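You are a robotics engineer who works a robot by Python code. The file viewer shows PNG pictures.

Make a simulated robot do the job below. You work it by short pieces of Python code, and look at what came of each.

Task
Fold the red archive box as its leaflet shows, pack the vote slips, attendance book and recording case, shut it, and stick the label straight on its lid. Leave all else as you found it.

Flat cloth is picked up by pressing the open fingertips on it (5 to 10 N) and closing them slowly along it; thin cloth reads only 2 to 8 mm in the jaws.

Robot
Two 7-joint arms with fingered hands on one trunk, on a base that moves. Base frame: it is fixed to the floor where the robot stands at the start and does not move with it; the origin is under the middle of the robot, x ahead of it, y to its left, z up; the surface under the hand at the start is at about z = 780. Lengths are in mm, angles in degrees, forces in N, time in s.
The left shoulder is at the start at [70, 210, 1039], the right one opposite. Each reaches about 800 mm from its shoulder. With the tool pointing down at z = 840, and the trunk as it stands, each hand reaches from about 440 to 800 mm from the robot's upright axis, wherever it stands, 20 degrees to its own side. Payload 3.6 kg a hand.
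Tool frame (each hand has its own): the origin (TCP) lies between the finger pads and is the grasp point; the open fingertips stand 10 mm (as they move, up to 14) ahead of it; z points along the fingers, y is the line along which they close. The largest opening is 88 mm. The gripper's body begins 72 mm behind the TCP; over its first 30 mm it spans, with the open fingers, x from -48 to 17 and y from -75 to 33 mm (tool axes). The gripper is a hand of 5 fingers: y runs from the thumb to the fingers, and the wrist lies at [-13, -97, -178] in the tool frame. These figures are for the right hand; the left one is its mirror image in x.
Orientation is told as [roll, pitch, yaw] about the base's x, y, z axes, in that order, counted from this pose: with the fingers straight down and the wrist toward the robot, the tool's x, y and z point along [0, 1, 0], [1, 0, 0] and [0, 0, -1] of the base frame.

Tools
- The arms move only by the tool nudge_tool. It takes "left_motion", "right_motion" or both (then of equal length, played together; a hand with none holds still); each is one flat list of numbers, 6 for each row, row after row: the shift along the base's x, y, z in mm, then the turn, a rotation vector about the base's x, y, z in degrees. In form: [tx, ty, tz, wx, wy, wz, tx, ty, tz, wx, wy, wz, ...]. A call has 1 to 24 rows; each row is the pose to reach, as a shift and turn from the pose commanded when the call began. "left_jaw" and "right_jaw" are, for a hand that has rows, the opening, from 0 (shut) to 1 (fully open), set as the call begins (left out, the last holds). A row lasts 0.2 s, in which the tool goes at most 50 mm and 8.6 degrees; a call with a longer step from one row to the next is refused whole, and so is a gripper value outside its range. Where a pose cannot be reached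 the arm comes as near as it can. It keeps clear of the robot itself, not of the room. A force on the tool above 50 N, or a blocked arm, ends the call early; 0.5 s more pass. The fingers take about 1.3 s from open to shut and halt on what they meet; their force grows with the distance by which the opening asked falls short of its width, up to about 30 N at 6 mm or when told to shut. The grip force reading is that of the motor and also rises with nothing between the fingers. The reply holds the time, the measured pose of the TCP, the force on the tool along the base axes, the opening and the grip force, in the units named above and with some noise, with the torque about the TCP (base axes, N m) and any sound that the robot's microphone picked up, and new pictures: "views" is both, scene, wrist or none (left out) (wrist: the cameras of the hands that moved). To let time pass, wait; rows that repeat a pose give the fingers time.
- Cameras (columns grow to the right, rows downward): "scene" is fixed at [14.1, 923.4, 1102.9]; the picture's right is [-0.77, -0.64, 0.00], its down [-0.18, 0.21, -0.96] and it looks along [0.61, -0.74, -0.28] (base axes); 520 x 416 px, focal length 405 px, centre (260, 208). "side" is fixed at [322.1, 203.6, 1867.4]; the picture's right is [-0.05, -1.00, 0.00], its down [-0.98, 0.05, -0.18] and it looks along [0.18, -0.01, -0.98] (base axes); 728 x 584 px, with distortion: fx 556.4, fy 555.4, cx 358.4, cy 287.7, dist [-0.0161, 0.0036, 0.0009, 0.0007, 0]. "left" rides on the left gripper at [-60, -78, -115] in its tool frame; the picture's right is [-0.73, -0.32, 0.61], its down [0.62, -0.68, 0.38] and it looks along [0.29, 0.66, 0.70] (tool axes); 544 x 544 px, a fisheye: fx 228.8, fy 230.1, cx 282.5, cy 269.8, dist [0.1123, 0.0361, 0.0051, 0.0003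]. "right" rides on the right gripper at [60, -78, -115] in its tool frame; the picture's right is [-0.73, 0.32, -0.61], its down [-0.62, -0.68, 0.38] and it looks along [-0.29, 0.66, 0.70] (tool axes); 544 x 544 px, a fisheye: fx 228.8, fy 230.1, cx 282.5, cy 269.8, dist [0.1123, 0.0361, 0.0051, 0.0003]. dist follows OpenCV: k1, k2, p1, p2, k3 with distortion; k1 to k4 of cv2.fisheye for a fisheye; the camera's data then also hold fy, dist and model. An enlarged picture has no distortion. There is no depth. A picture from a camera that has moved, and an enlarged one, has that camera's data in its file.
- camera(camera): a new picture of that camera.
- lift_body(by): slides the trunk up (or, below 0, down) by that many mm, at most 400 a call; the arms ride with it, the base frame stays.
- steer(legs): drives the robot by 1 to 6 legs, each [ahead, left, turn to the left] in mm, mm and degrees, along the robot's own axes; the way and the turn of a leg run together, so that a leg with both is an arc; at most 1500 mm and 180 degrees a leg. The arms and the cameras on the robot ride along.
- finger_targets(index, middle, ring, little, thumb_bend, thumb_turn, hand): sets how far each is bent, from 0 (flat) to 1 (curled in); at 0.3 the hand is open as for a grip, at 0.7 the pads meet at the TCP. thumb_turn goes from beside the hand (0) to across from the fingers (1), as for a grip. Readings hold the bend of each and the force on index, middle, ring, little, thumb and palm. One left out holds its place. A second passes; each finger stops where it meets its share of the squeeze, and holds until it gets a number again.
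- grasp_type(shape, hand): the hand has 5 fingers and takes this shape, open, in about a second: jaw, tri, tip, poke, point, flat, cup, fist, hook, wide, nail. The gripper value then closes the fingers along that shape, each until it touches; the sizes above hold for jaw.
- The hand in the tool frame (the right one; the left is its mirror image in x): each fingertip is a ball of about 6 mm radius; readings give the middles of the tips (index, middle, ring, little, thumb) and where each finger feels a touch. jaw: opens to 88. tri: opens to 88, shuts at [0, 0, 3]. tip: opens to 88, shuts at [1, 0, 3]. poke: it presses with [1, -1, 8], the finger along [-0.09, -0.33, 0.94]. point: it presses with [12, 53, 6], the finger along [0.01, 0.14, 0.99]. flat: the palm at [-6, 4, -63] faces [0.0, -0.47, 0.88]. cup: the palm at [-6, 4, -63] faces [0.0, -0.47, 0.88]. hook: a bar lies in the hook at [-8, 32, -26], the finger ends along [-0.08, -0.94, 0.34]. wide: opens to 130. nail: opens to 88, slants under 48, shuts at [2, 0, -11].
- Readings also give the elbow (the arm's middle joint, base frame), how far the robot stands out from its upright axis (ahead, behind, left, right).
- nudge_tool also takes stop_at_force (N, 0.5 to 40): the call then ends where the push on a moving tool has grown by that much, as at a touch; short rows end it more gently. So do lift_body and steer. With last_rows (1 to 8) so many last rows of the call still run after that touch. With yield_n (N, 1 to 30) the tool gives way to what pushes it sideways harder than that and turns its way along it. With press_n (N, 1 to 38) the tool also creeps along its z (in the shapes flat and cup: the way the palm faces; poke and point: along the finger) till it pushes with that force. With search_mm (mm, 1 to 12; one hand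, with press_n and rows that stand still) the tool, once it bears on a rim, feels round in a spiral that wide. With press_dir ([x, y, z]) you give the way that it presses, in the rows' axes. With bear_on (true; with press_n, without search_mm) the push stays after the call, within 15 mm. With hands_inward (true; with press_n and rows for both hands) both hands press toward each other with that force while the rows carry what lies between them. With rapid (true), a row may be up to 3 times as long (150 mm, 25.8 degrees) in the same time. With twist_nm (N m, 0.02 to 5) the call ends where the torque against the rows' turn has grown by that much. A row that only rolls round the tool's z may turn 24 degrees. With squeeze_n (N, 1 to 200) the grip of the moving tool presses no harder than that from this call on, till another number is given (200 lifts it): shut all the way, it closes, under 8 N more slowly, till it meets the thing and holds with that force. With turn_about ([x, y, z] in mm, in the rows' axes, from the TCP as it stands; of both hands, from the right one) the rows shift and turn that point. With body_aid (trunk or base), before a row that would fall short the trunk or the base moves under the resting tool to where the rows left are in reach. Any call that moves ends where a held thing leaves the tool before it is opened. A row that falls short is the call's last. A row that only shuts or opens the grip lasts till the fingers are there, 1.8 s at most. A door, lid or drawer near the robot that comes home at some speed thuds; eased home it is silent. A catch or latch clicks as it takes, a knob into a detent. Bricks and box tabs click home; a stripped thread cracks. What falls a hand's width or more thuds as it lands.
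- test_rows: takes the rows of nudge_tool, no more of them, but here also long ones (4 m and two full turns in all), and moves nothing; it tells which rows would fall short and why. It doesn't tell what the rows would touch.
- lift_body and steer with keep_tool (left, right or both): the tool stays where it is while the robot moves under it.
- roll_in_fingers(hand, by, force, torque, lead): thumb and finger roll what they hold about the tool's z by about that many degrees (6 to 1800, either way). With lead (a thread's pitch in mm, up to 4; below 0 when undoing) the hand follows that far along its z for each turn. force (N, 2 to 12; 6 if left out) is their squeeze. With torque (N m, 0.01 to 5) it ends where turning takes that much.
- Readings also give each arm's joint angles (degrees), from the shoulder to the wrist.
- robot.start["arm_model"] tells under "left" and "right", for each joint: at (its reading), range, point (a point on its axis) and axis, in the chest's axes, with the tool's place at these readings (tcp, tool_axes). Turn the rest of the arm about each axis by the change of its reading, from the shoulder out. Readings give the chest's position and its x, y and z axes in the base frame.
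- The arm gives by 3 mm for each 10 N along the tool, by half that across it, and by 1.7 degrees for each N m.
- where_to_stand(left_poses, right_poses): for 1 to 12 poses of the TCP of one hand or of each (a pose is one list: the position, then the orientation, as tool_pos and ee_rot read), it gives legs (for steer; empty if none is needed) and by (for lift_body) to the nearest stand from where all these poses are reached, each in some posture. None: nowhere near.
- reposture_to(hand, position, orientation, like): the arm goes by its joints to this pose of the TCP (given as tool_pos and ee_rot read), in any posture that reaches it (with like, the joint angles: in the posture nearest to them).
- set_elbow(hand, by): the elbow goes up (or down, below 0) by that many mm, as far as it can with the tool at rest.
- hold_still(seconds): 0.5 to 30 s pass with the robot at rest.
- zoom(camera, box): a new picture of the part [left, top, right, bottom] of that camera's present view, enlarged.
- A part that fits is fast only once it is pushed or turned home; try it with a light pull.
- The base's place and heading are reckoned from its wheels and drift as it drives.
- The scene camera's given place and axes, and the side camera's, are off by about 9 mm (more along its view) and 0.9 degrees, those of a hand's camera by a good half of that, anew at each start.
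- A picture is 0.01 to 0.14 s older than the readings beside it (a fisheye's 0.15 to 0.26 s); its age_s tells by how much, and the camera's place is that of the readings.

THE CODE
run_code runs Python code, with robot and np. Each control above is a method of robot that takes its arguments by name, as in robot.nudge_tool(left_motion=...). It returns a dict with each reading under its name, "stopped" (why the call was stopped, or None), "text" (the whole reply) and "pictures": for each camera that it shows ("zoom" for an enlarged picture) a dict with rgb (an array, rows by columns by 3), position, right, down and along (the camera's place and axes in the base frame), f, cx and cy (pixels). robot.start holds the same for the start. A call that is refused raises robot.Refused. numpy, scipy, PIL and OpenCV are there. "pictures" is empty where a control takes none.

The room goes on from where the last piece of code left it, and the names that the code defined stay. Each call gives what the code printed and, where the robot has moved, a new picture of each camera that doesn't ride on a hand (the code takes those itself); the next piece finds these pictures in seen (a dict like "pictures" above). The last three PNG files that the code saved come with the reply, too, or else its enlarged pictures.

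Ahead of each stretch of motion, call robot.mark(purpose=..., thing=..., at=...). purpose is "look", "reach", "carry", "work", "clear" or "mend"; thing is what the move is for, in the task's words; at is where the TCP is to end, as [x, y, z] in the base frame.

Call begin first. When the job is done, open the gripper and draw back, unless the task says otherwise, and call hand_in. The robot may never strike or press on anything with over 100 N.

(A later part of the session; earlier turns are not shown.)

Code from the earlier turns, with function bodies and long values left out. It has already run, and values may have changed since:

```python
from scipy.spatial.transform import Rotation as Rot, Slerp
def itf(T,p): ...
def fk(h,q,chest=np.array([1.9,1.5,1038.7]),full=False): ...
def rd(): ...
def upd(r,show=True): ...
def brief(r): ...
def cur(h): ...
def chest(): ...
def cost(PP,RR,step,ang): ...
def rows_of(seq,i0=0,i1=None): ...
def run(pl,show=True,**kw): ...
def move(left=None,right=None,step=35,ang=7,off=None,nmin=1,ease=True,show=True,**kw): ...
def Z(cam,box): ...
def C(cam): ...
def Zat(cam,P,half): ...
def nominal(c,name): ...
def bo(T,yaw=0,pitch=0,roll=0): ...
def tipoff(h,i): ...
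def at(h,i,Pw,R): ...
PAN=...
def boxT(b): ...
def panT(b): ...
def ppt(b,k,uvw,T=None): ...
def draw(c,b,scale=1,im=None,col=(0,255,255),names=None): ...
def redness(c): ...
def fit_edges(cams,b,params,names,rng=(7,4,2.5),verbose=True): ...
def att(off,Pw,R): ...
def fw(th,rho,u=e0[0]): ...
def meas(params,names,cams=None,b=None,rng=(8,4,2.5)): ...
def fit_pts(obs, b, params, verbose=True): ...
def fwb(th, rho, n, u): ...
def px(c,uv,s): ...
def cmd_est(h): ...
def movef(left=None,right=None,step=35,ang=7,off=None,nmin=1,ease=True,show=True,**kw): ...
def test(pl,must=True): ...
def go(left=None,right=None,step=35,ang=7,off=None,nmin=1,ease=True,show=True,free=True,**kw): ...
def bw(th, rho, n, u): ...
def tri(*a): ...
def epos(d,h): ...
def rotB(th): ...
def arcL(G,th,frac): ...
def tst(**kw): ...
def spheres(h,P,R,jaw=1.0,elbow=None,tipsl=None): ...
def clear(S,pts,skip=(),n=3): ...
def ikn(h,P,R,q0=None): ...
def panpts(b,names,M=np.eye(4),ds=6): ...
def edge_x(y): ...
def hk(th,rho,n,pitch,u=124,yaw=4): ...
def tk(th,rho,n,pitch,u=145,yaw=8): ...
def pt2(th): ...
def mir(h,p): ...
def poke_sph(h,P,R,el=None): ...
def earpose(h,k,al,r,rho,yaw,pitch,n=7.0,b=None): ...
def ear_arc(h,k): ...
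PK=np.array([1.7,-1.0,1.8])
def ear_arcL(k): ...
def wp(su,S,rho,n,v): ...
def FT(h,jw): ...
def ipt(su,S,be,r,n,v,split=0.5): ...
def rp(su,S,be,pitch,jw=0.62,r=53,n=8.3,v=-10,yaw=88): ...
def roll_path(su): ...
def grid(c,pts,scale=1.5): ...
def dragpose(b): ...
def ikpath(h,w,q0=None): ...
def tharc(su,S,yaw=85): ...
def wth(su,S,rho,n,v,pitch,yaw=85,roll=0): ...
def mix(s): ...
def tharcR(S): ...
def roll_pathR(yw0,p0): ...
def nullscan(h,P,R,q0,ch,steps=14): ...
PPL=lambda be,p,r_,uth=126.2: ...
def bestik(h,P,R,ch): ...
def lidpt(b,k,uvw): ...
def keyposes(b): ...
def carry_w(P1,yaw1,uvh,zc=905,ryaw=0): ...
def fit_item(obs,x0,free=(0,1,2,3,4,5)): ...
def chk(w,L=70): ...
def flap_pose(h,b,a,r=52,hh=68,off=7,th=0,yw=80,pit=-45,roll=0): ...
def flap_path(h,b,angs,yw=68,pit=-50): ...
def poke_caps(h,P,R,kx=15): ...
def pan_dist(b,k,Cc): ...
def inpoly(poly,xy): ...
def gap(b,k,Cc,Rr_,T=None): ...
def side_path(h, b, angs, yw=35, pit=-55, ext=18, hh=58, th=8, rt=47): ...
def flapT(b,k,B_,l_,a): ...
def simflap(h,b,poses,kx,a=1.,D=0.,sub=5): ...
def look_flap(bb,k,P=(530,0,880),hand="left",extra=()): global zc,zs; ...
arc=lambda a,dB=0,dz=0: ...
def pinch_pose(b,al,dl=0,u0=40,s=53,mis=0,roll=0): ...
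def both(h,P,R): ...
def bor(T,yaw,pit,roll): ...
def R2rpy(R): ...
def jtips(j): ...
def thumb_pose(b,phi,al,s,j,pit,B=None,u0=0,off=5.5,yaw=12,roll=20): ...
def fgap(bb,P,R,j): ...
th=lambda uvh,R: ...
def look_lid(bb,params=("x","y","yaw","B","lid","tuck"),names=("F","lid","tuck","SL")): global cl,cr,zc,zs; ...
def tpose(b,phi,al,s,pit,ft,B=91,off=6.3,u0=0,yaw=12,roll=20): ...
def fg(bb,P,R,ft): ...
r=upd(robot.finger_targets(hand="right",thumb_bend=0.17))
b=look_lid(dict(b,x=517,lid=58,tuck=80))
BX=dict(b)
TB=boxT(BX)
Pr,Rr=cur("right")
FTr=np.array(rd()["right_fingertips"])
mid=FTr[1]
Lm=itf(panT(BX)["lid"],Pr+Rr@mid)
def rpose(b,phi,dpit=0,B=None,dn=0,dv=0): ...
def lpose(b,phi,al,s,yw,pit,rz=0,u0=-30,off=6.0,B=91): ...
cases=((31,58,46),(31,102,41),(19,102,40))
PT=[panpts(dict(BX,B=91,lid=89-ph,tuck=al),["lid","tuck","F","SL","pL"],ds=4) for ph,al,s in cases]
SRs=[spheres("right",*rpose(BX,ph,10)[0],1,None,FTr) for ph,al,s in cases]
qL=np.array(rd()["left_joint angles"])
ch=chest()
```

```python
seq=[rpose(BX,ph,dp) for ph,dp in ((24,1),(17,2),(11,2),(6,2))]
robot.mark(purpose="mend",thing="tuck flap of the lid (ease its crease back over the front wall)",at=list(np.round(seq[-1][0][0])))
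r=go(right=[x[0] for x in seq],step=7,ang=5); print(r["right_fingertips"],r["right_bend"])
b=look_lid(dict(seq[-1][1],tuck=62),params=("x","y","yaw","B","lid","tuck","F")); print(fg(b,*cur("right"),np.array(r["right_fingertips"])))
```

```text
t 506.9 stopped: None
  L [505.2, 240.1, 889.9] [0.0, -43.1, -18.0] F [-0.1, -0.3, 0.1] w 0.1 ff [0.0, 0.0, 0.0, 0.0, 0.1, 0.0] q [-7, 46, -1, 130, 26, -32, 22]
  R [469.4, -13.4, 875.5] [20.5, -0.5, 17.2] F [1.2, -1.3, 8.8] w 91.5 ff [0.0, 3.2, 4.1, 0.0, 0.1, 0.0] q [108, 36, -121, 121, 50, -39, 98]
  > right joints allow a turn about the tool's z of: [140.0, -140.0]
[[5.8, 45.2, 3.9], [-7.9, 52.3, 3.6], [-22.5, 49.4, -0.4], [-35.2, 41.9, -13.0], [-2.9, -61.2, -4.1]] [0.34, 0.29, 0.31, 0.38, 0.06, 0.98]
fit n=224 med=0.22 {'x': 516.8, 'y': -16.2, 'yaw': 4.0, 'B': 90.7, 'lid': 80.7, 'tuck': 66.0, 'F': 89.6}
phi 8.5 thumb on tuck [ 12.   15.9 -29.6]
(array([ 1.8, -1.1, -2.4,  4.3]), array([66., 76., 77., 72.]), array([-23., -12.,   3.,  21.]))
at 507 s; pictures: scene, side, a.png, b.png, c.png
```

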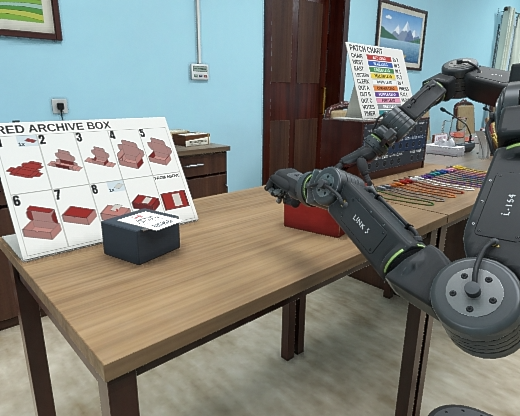

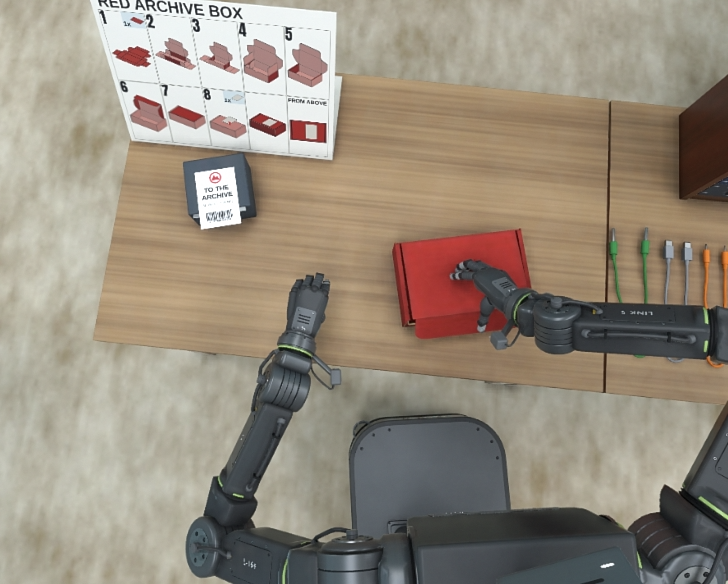

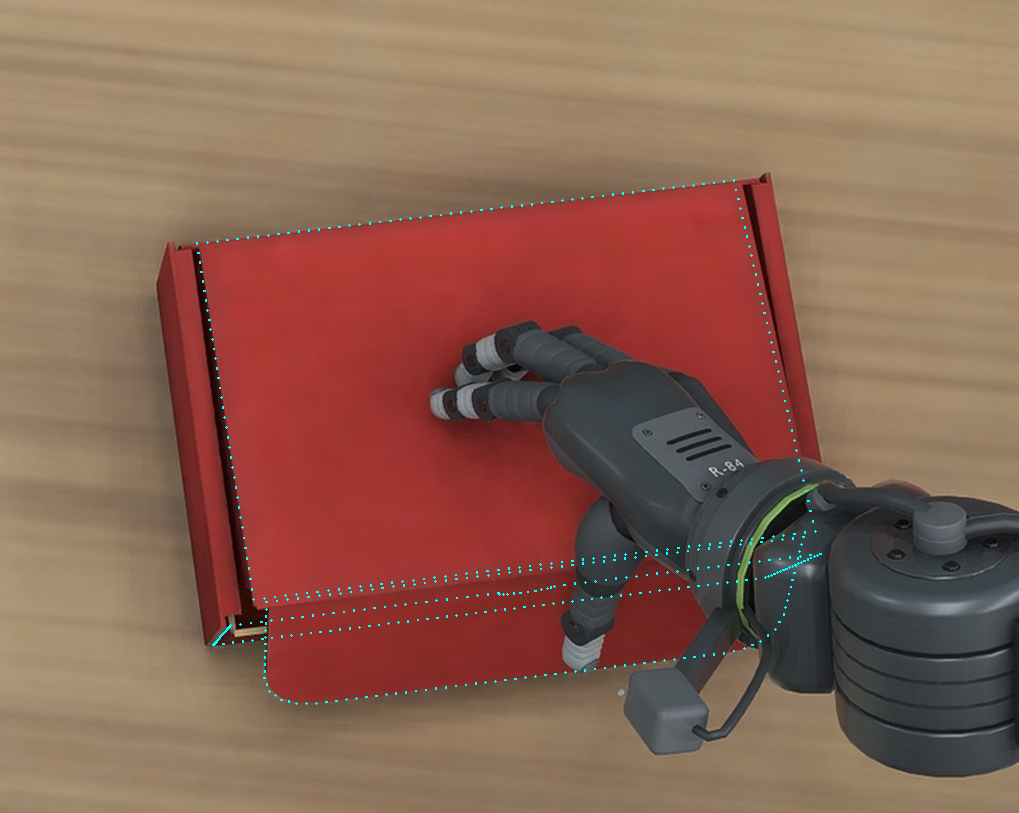

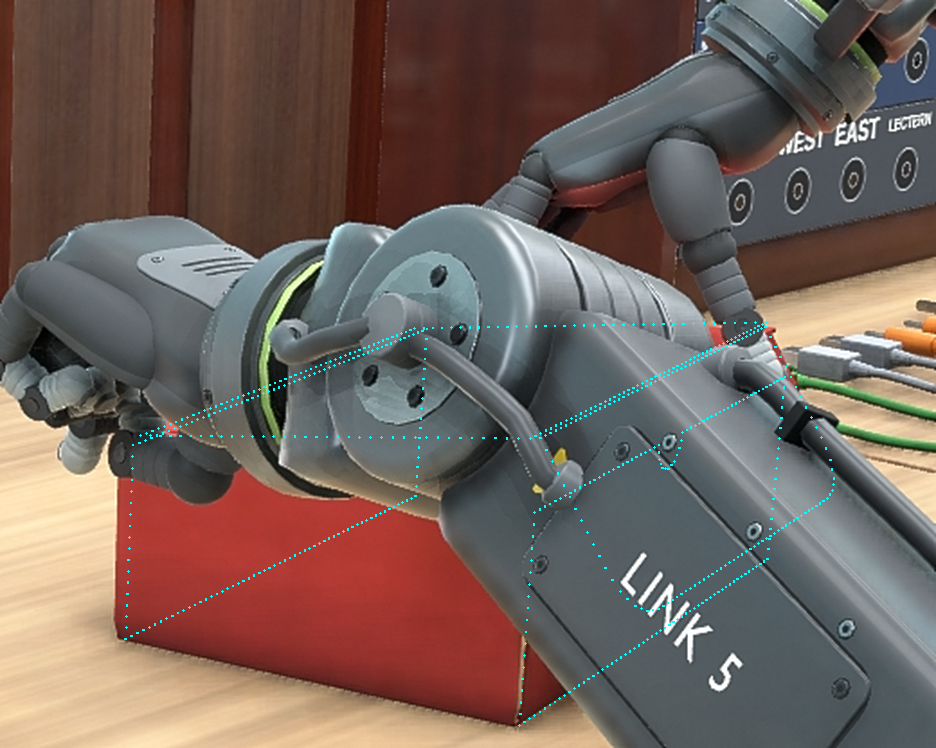

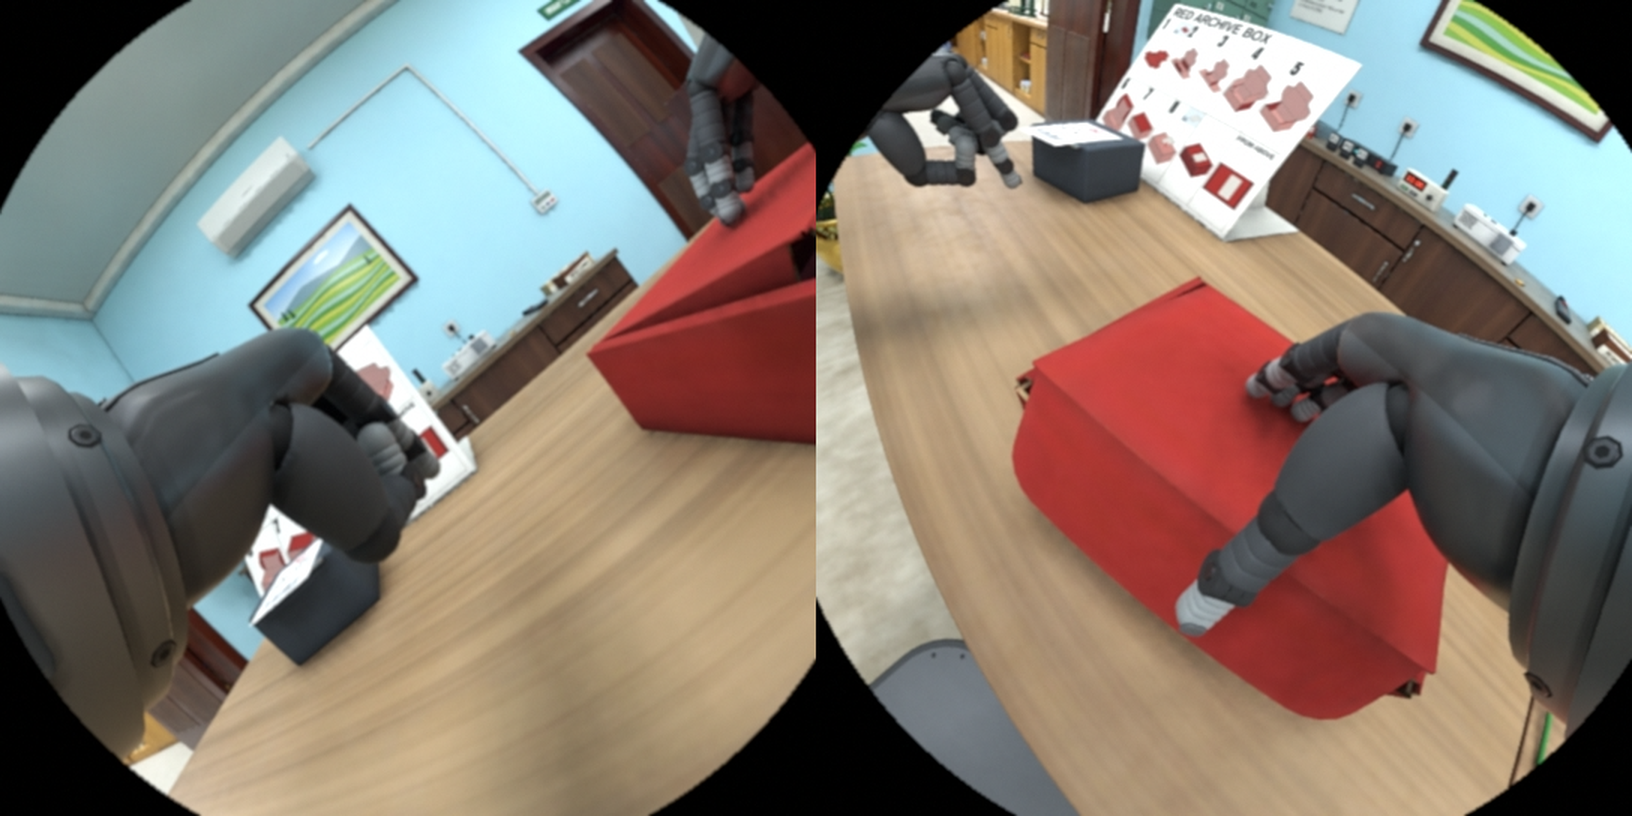

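```python
r=upd(robot.nudge_tool(right_motion=[0,0,-3,0,0,0, 0,0,-6,0,0,0]))
b=look_lid(dict(b,lid=84,tuck=52,F=86.3),params=("B","lid","tuck"),names=("lid","tuck")); print(fg(b,*cur("right"),np.array(r["right_fingertips"])))
```

```text
t 507.8 stopped: None
  L [505.0, 240.2, 889.9] [0.0, -43.1, -18.0] F [0.4, -0.3, -0.5] w 0.1 ff [0.1, 0.0, 0.1, 0.0, 0.0, 0.0] q [-7, 46, -1, 130, 26, -32, 22]
  R [469.8, -12.0, 872.0] [20.3, -0.5, 17.3] F [0.0, -1.6, 12.1] w 91.5 ff [0.0, 4.6, 7.0, 0.1, 0.0, 0.1] q [107, 36, -121, 121, 49, -39, 98]
  > right joints allow a turn about the tool's z of: [140.0, -140.0]
fit n=80 med=0.15 {'B': 90.3, 'lid': 103.5, 'tuck': -61.8}
phi -13.7 thumb on tuck [10.7 67.  -8.3]
(array([28.5, 23.2, 21.8, 28.4]), array([74., 83., 84., 82.]), array([-25., -13.,  -0.,  19.]))
at 508 s; pictures: scene, side, a.png, b.png, c.png
```

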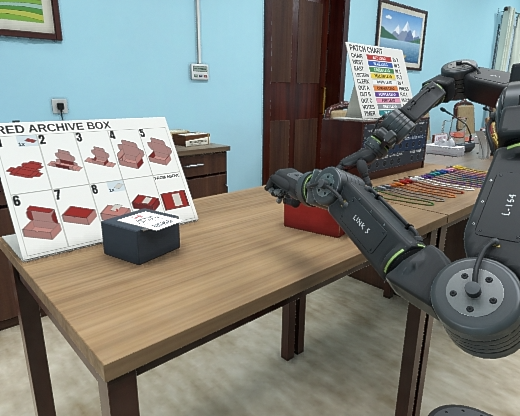

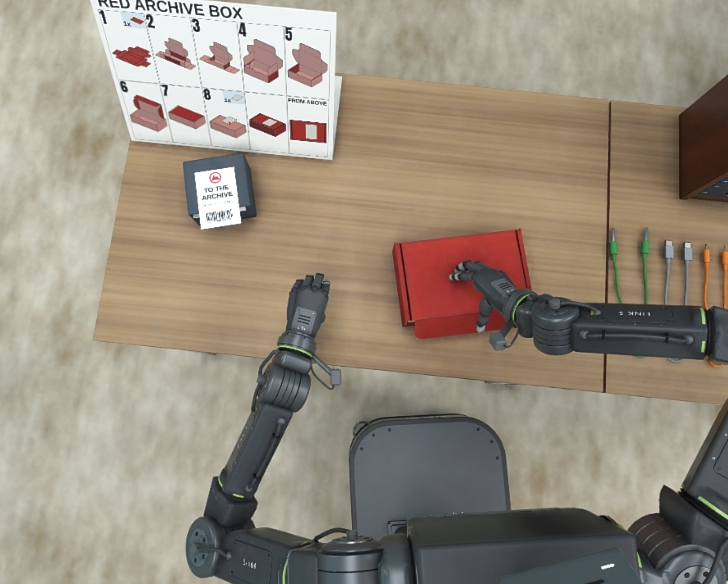

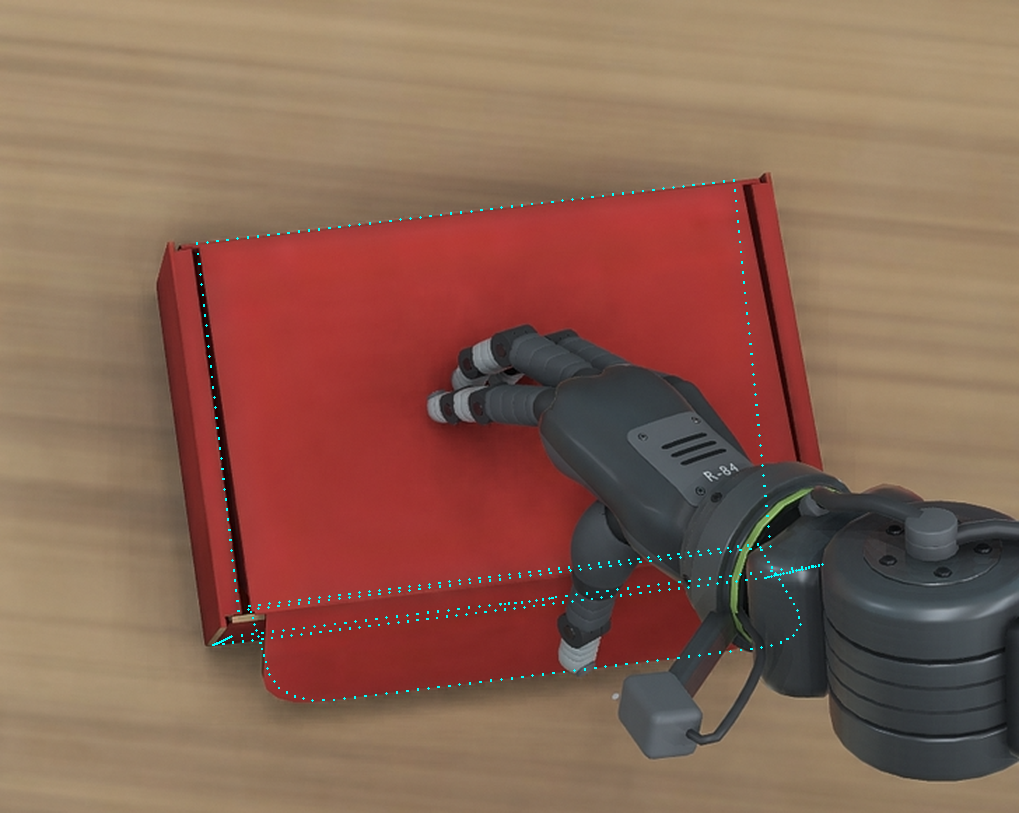

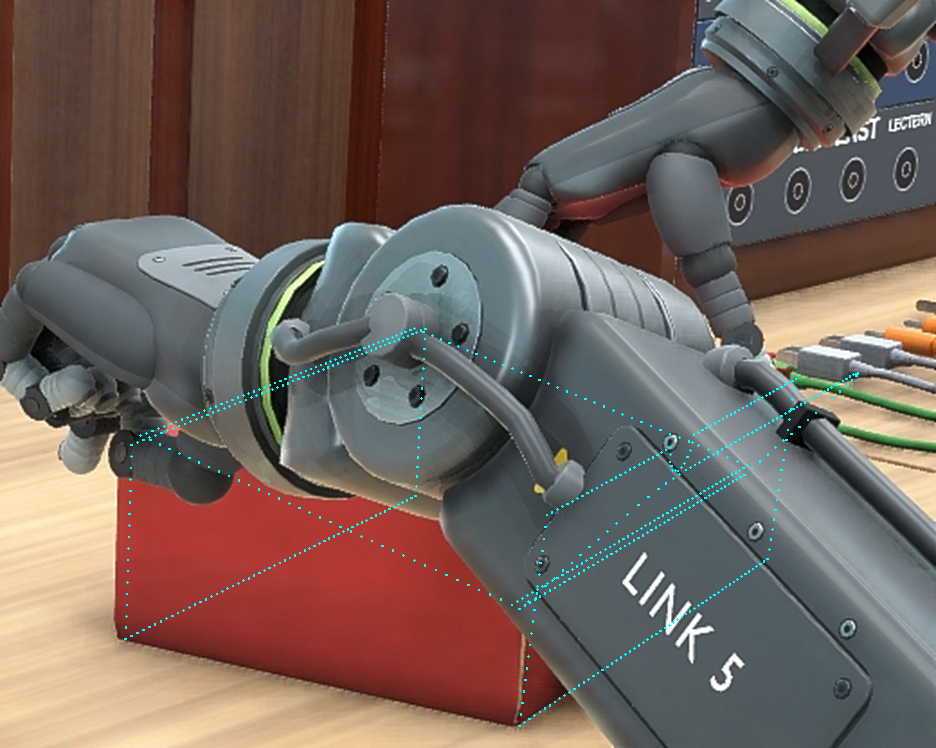

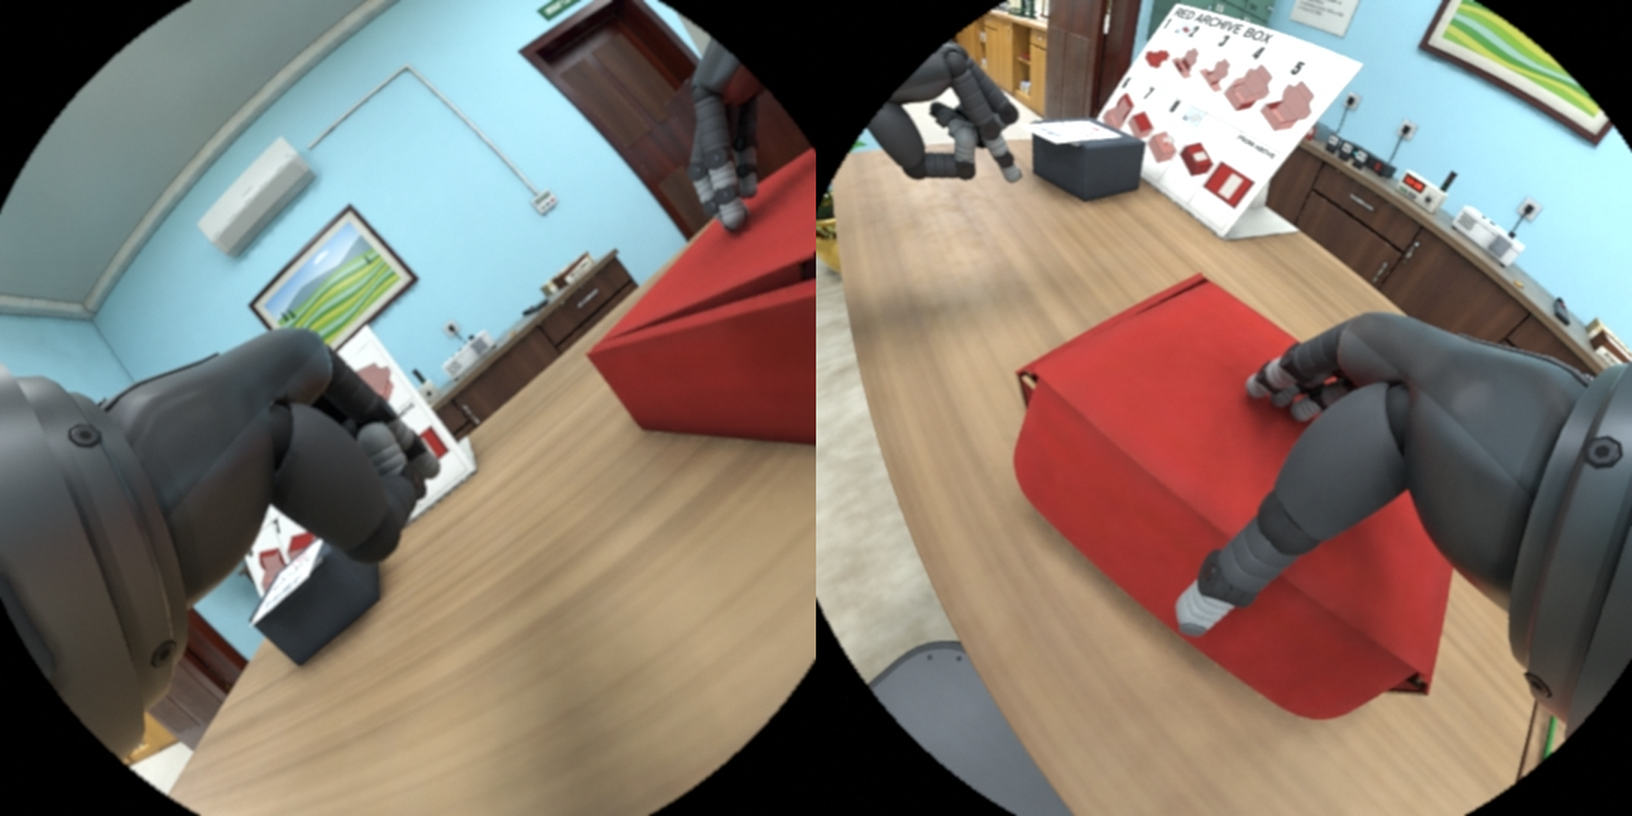

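```python
def lid_from_fingers(b):
    Pq,Rq=cur("right"); ft=np.array(rd()["right_fingertips"]); ff=np.array(rd()["right_finger forces"][:3]); i=ff>0.3
    f=lambda l: (fg(dict(b,lid=l),Pq,Rq,ft)[0][:3][i]).mean()+0.7
    ls=np.arange(40,100,0.1); return float(ls[np.argmin([abs(f(l)) for l in ls])])
b=dict(BX,x=516.8,y=-16.2,yaw=4.0,B=90.5,F=89.5,tuck=64); b["lid"]=lid_from_fingers(b)
zs=Zat("side",ppt(b,"F",(-70,-148,1.4)),90); cr=C("right")
b=fit_edges([zs,cr],b,["tuck"],["tuck"],rng=(8,4,2.5)); print("phi",180-b["B"]-b["lid"])
draw(zs,b,1.4,names=["lid","tuck","F"]).save("a.png"); draw(cr,b,1.8,names=["lid","tuck"]).save("b.png")
```

```text
fit n=84 med=0.35 {'tuck': 65.1}
phi 5.999999999999375
at 508 s; pictures: a.png, b.png
```

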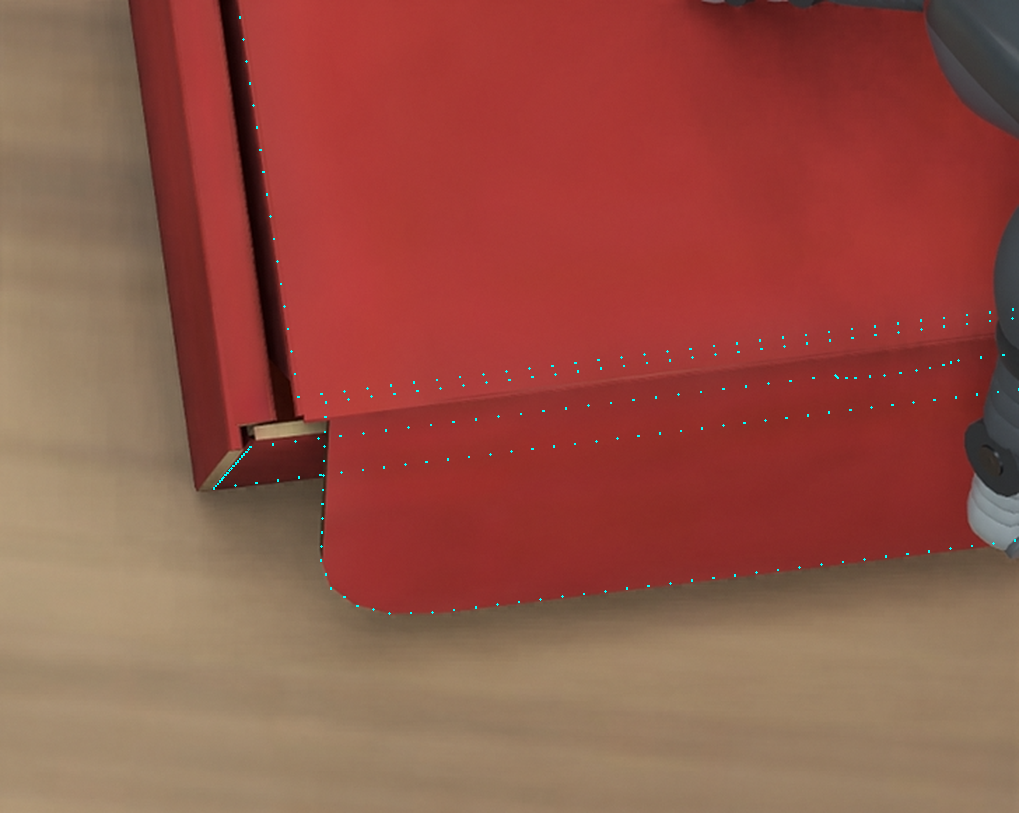

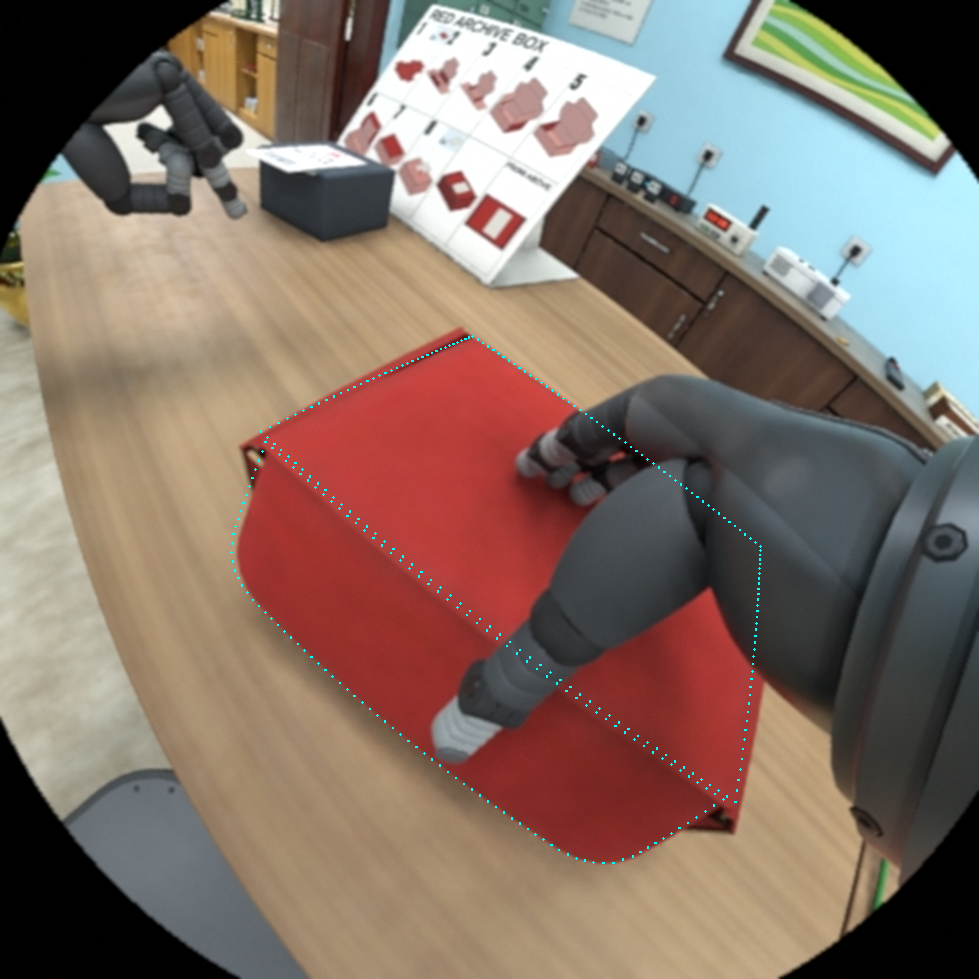

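```python
d=TB[:3,1]
rows=[float(x) for s in (0.33,0.66,1) for x in np.r_[d*14*s+[0,0,-2*s],0,0,0]]
r=upd(robot.nudge_tool(right_motion=rows))
zs=Zat("side",(510,-20,860),200); cr=C("right")
b=fit_edges([zs],dict(b),["x","y","yaw"],["SL"],rng=(14,8,4,2.5)); b["lid"]=lid_from_fingers(b)
draw(zs,b,1.4,names=["lid","tuck","F","SL"]).save("a.png"); draw(cr,b,1.8,names=["lid","tuck"]).save("b.png")
```

```text
t 508.9 stopped: None
  L [505.2, 239.3, 890.3] [0.0, -43.1, -18.0] F [0.6, 0.4, 0.0] w 0.1 ff [0.0, 0.1, 0.1, 0.0, 0.1, 0.0] q [-7, 46, -1, 130, 26, -32, 22]
  R [481.6, -11.2, 870.5] [20.3, -0.6, 17.2] F [-5.4, -1.8, 14.4] w 91.5 ff [0.1, 0.8, 12.9, 0.0, 0.0, 0.0] q [107, 35, -121, 118, 51, -37, 96]
  > right joints allow a turn about the tool's z of: [130.0, -130.0]
fit n=58 med=0.12 {'x': 516.8, 'y': -16.1, 'yaw': 4.1}
at 509 s; pictures: scene, side, a.png, b.png
```

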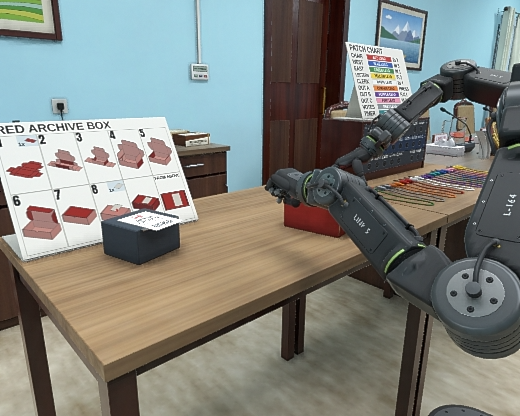

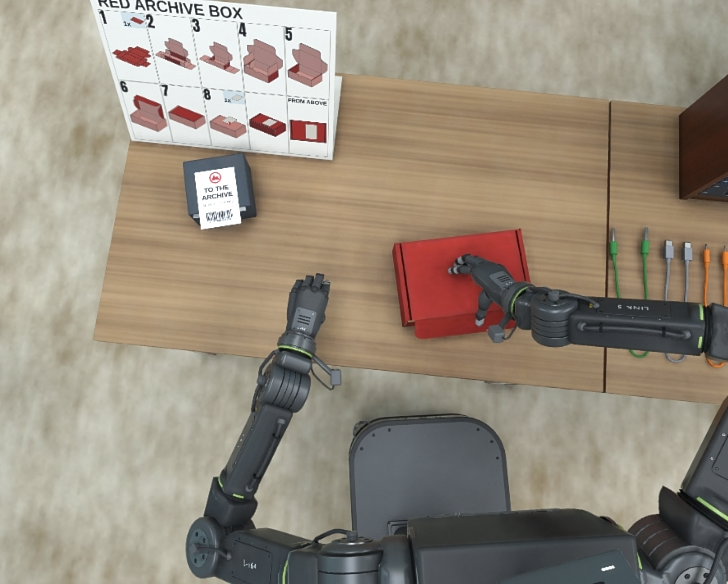

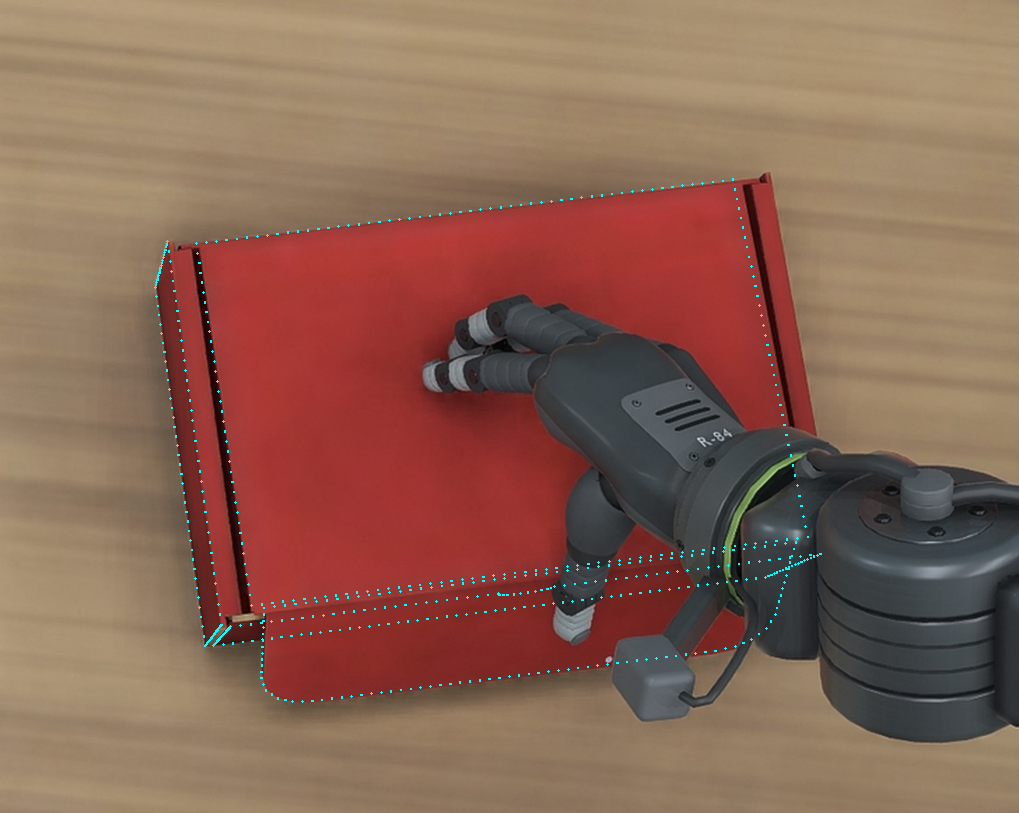

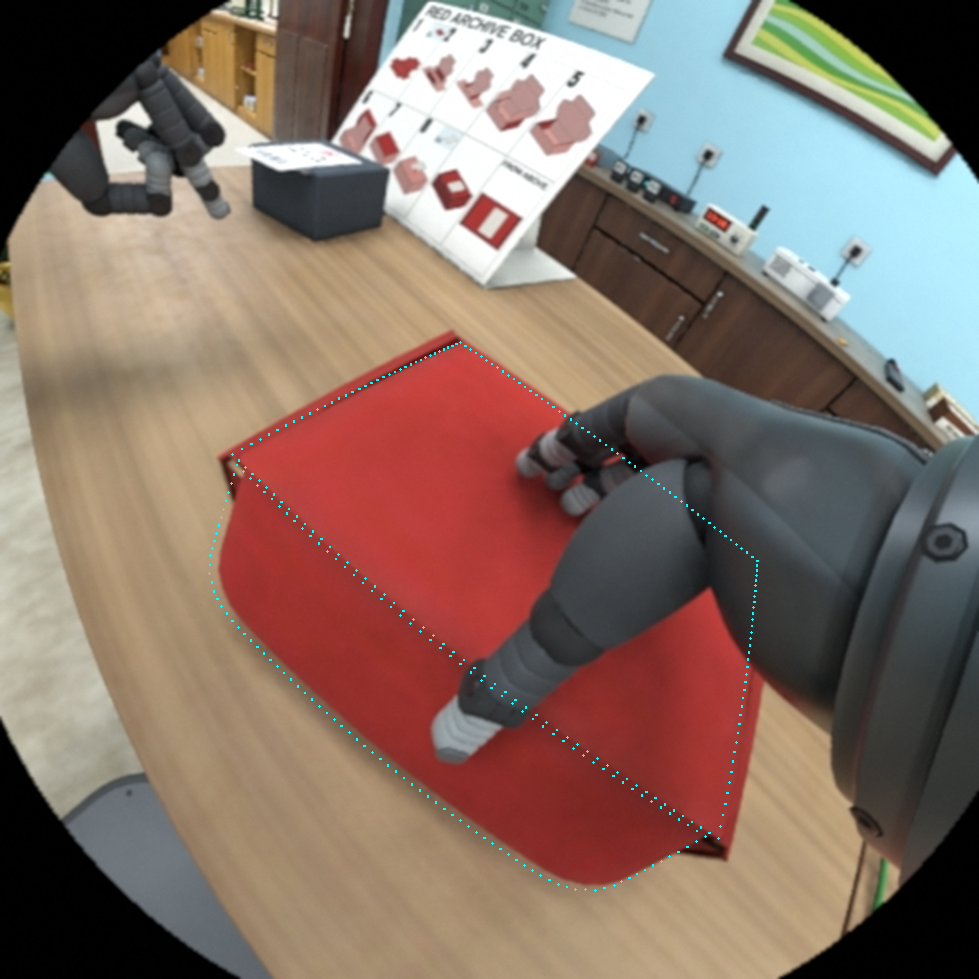

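```python
rows=[float(x) for s in (0.4,0.8,1,1,1,1) for x in np.r_[-d*14*s,0,0,0]]
r=upd(robot.nudge_tool(right_motion=rows,press_n=22,press_dir=[0,0,-1])); print(r["right_fingertips"])
zs=Zat("side",(510,-20,860),200); cr=C("right")
b=fit_edges([zs],dict(b),["x","y","yaw"],["SL"],rng=(14,8,4,2.5)); b["lid"]=min(lid_from_fingers(b),87)
b=fit_edges([zs,cr],dict(b,tuck=55),["tuck"],["tuck"],rng=(12,8,4,2.5)); print("phi",180-b["B"]-b["lid"])
draw(zs,b,1.4,names=["lid","tuck","F","SL"]).save("a.png"); draw(cr,b,1.8,names=["lid","tuck"]).save("b.png")
```

```text
t 510.7 stopped: None
  L [505.5, 239.0, 890.2] [0.1, -43.1, -18.0] F [0.2, 0.6, 0.2] w 0.1 ff [0.0, 0.0, 0.1, 0.1, 0.0, 0.1] q [-7, 46, -1, 130, 26, -32, 22]
  R [472.2, -13.2, 865.7] [20.1, -1.7, 16.8] F [1.8, -2.9, 18.6] w 91.6 ff [0.0, 9.9, 8.6, 0.1, 0.0, 0.0] q [105, 36, -120, 121, 46, -40, 99]
  > right joints allow a turn about the tool's z of: [140.0, -140.0]
[[5.8, 45.2, 3.9], [-6.7, 58.5, 0.6], [-17.7, 52.0, -2.2], [-35.2, 41.9, -13.0], [-2.9, -61.2, -4.1]]
fit n=57 med=0.13 {'x': 516.9, 'y': -16.1, 'yaw': 4.1}
fit n=94 med=0.35 {'tuck': 62.6}
phi 3.699999999999349
at 511 s; pictures: scene, side, a.png, b.png
```

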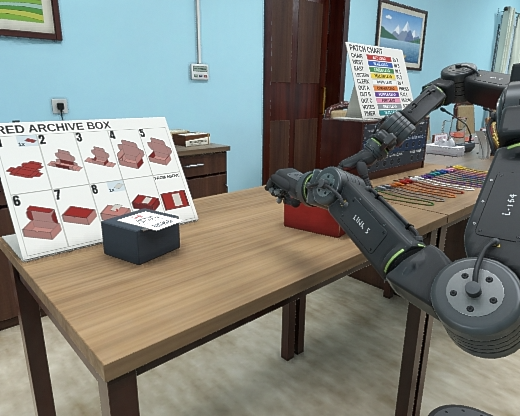

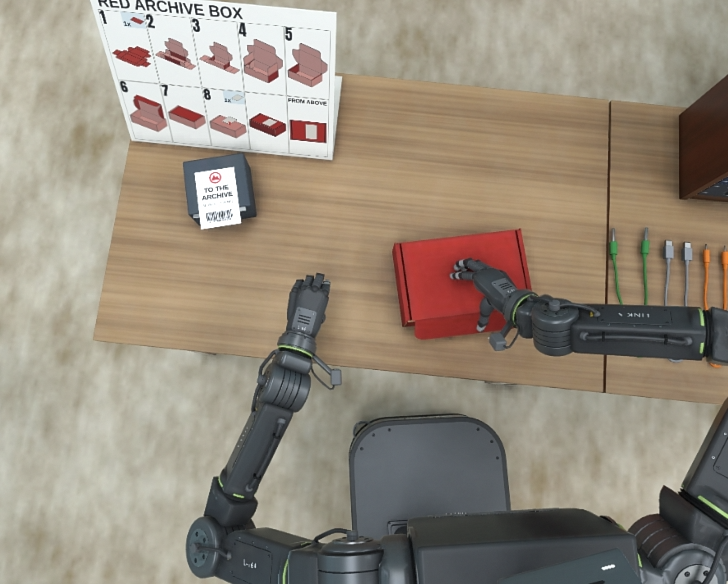

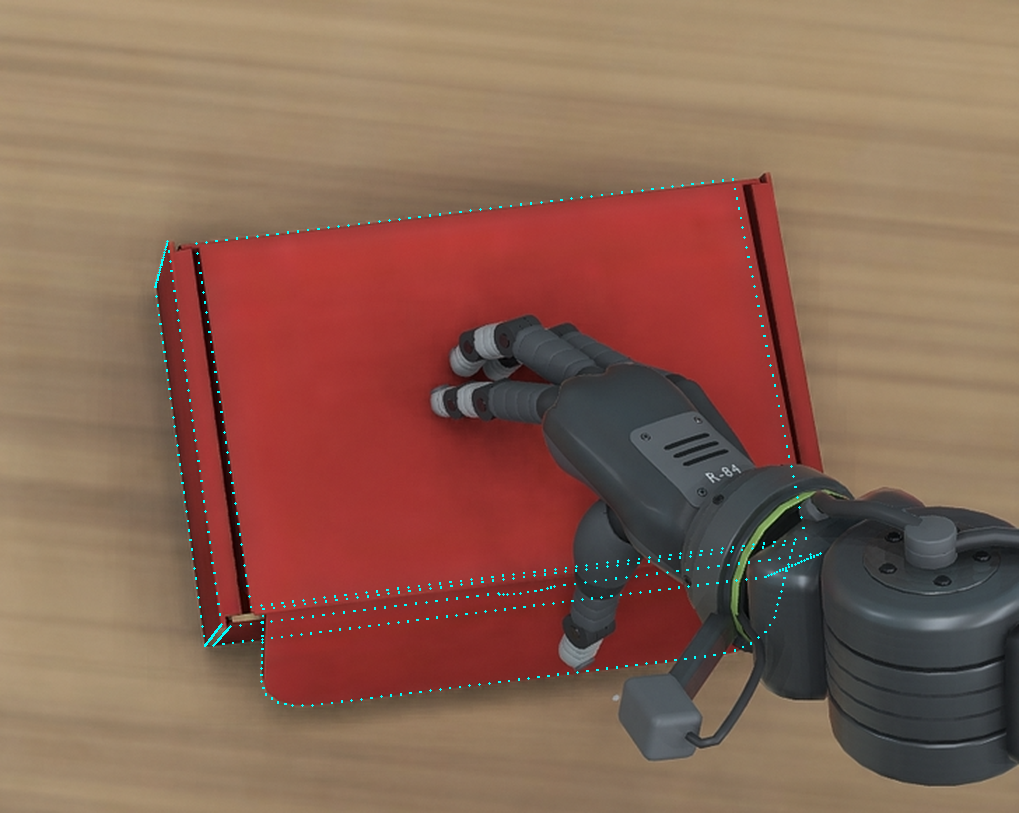

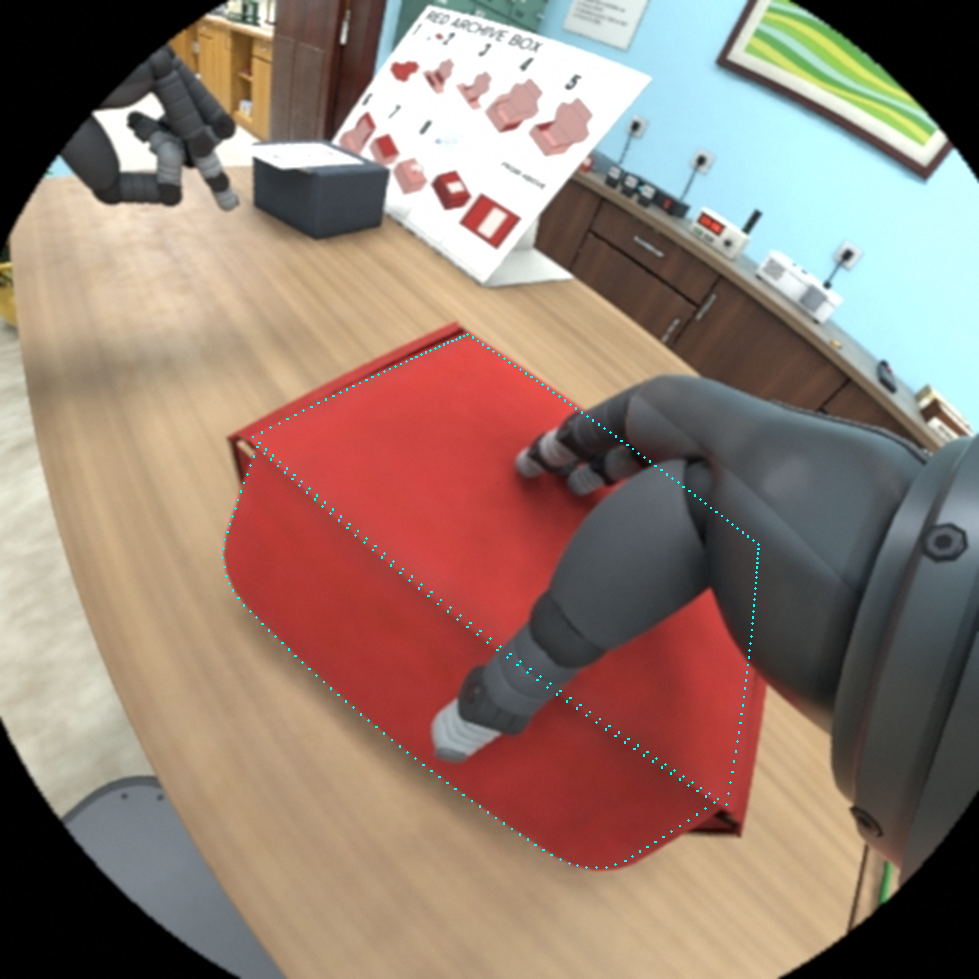

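```python
seq=[rpose(BX,ph,dp) for ph,dp in ((7,2),(14,5),(22,9),(30.5,12))]
robot.mark(purpose="mend",thing="lid of the box",at=list(np.round(seq[-1][0][0])))
r=go(right=[x[0] for x in seq],step=8,ang=4); print(r["right_fingertips"],r["right_bend"])
b=look_lid(dict(seq[-1][1],tuck=70,F=87),params=("x","y","yaw","B","lid","tuck","F")); print(fg(b,*cur("right"),np.array(r["right_fingertips"])))
```

```text
t 512.9 stopped: None
  L [505.6, 240.0, 891.0] [0.1, -42.9, -18.1] F [-0.2, -0.1, 0.3] w 0.1 ff [0.0, 0.0, 0.0, 0.0, 0.0, 0.0] q [-8, 46, -1, 130, 26, -31, 22]
  R [478.7, -11.9, 909.9] [23.4, 12.2, 18.1] F [-0.5, 0.5, 1.0] w 89.3 ff [0.0, 0.0, 0.0, 0.1, 0.0, 0.0] q [114, 33, -121, 111, 90, -37, 71]
  > right joints allow a turn about the tool's z of: [100.0, -110.0]
[[5.8, 45.2, 3.9], [-9.3, 47.5, 3.9], [-20.1, 48.2, -1.8], [-35.4, 42.8, -12.8], [-2.5, -57.7, -2.1]] [0.34, 0.33, 0.33, 0.38, 0.25, 0.99]
fit n=264 med=0.23 {'x': 516.9, 'y': -16.2, 'yaw': 4.0, 'B': 91.1, 'lid': 64.8, 'tuck': 64.9, 'F': 90.2}
phi 24.1 thumb on tuck [  9.8  17.  -26.8]
(array([5.6, 1.6, 3.9, 8.6]), array([63., 70., 73., 71.]), array([-24., -11.,   0.,  19.]))
at 513 s; pictures: scene, side, a.png, b.png, c.png
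```

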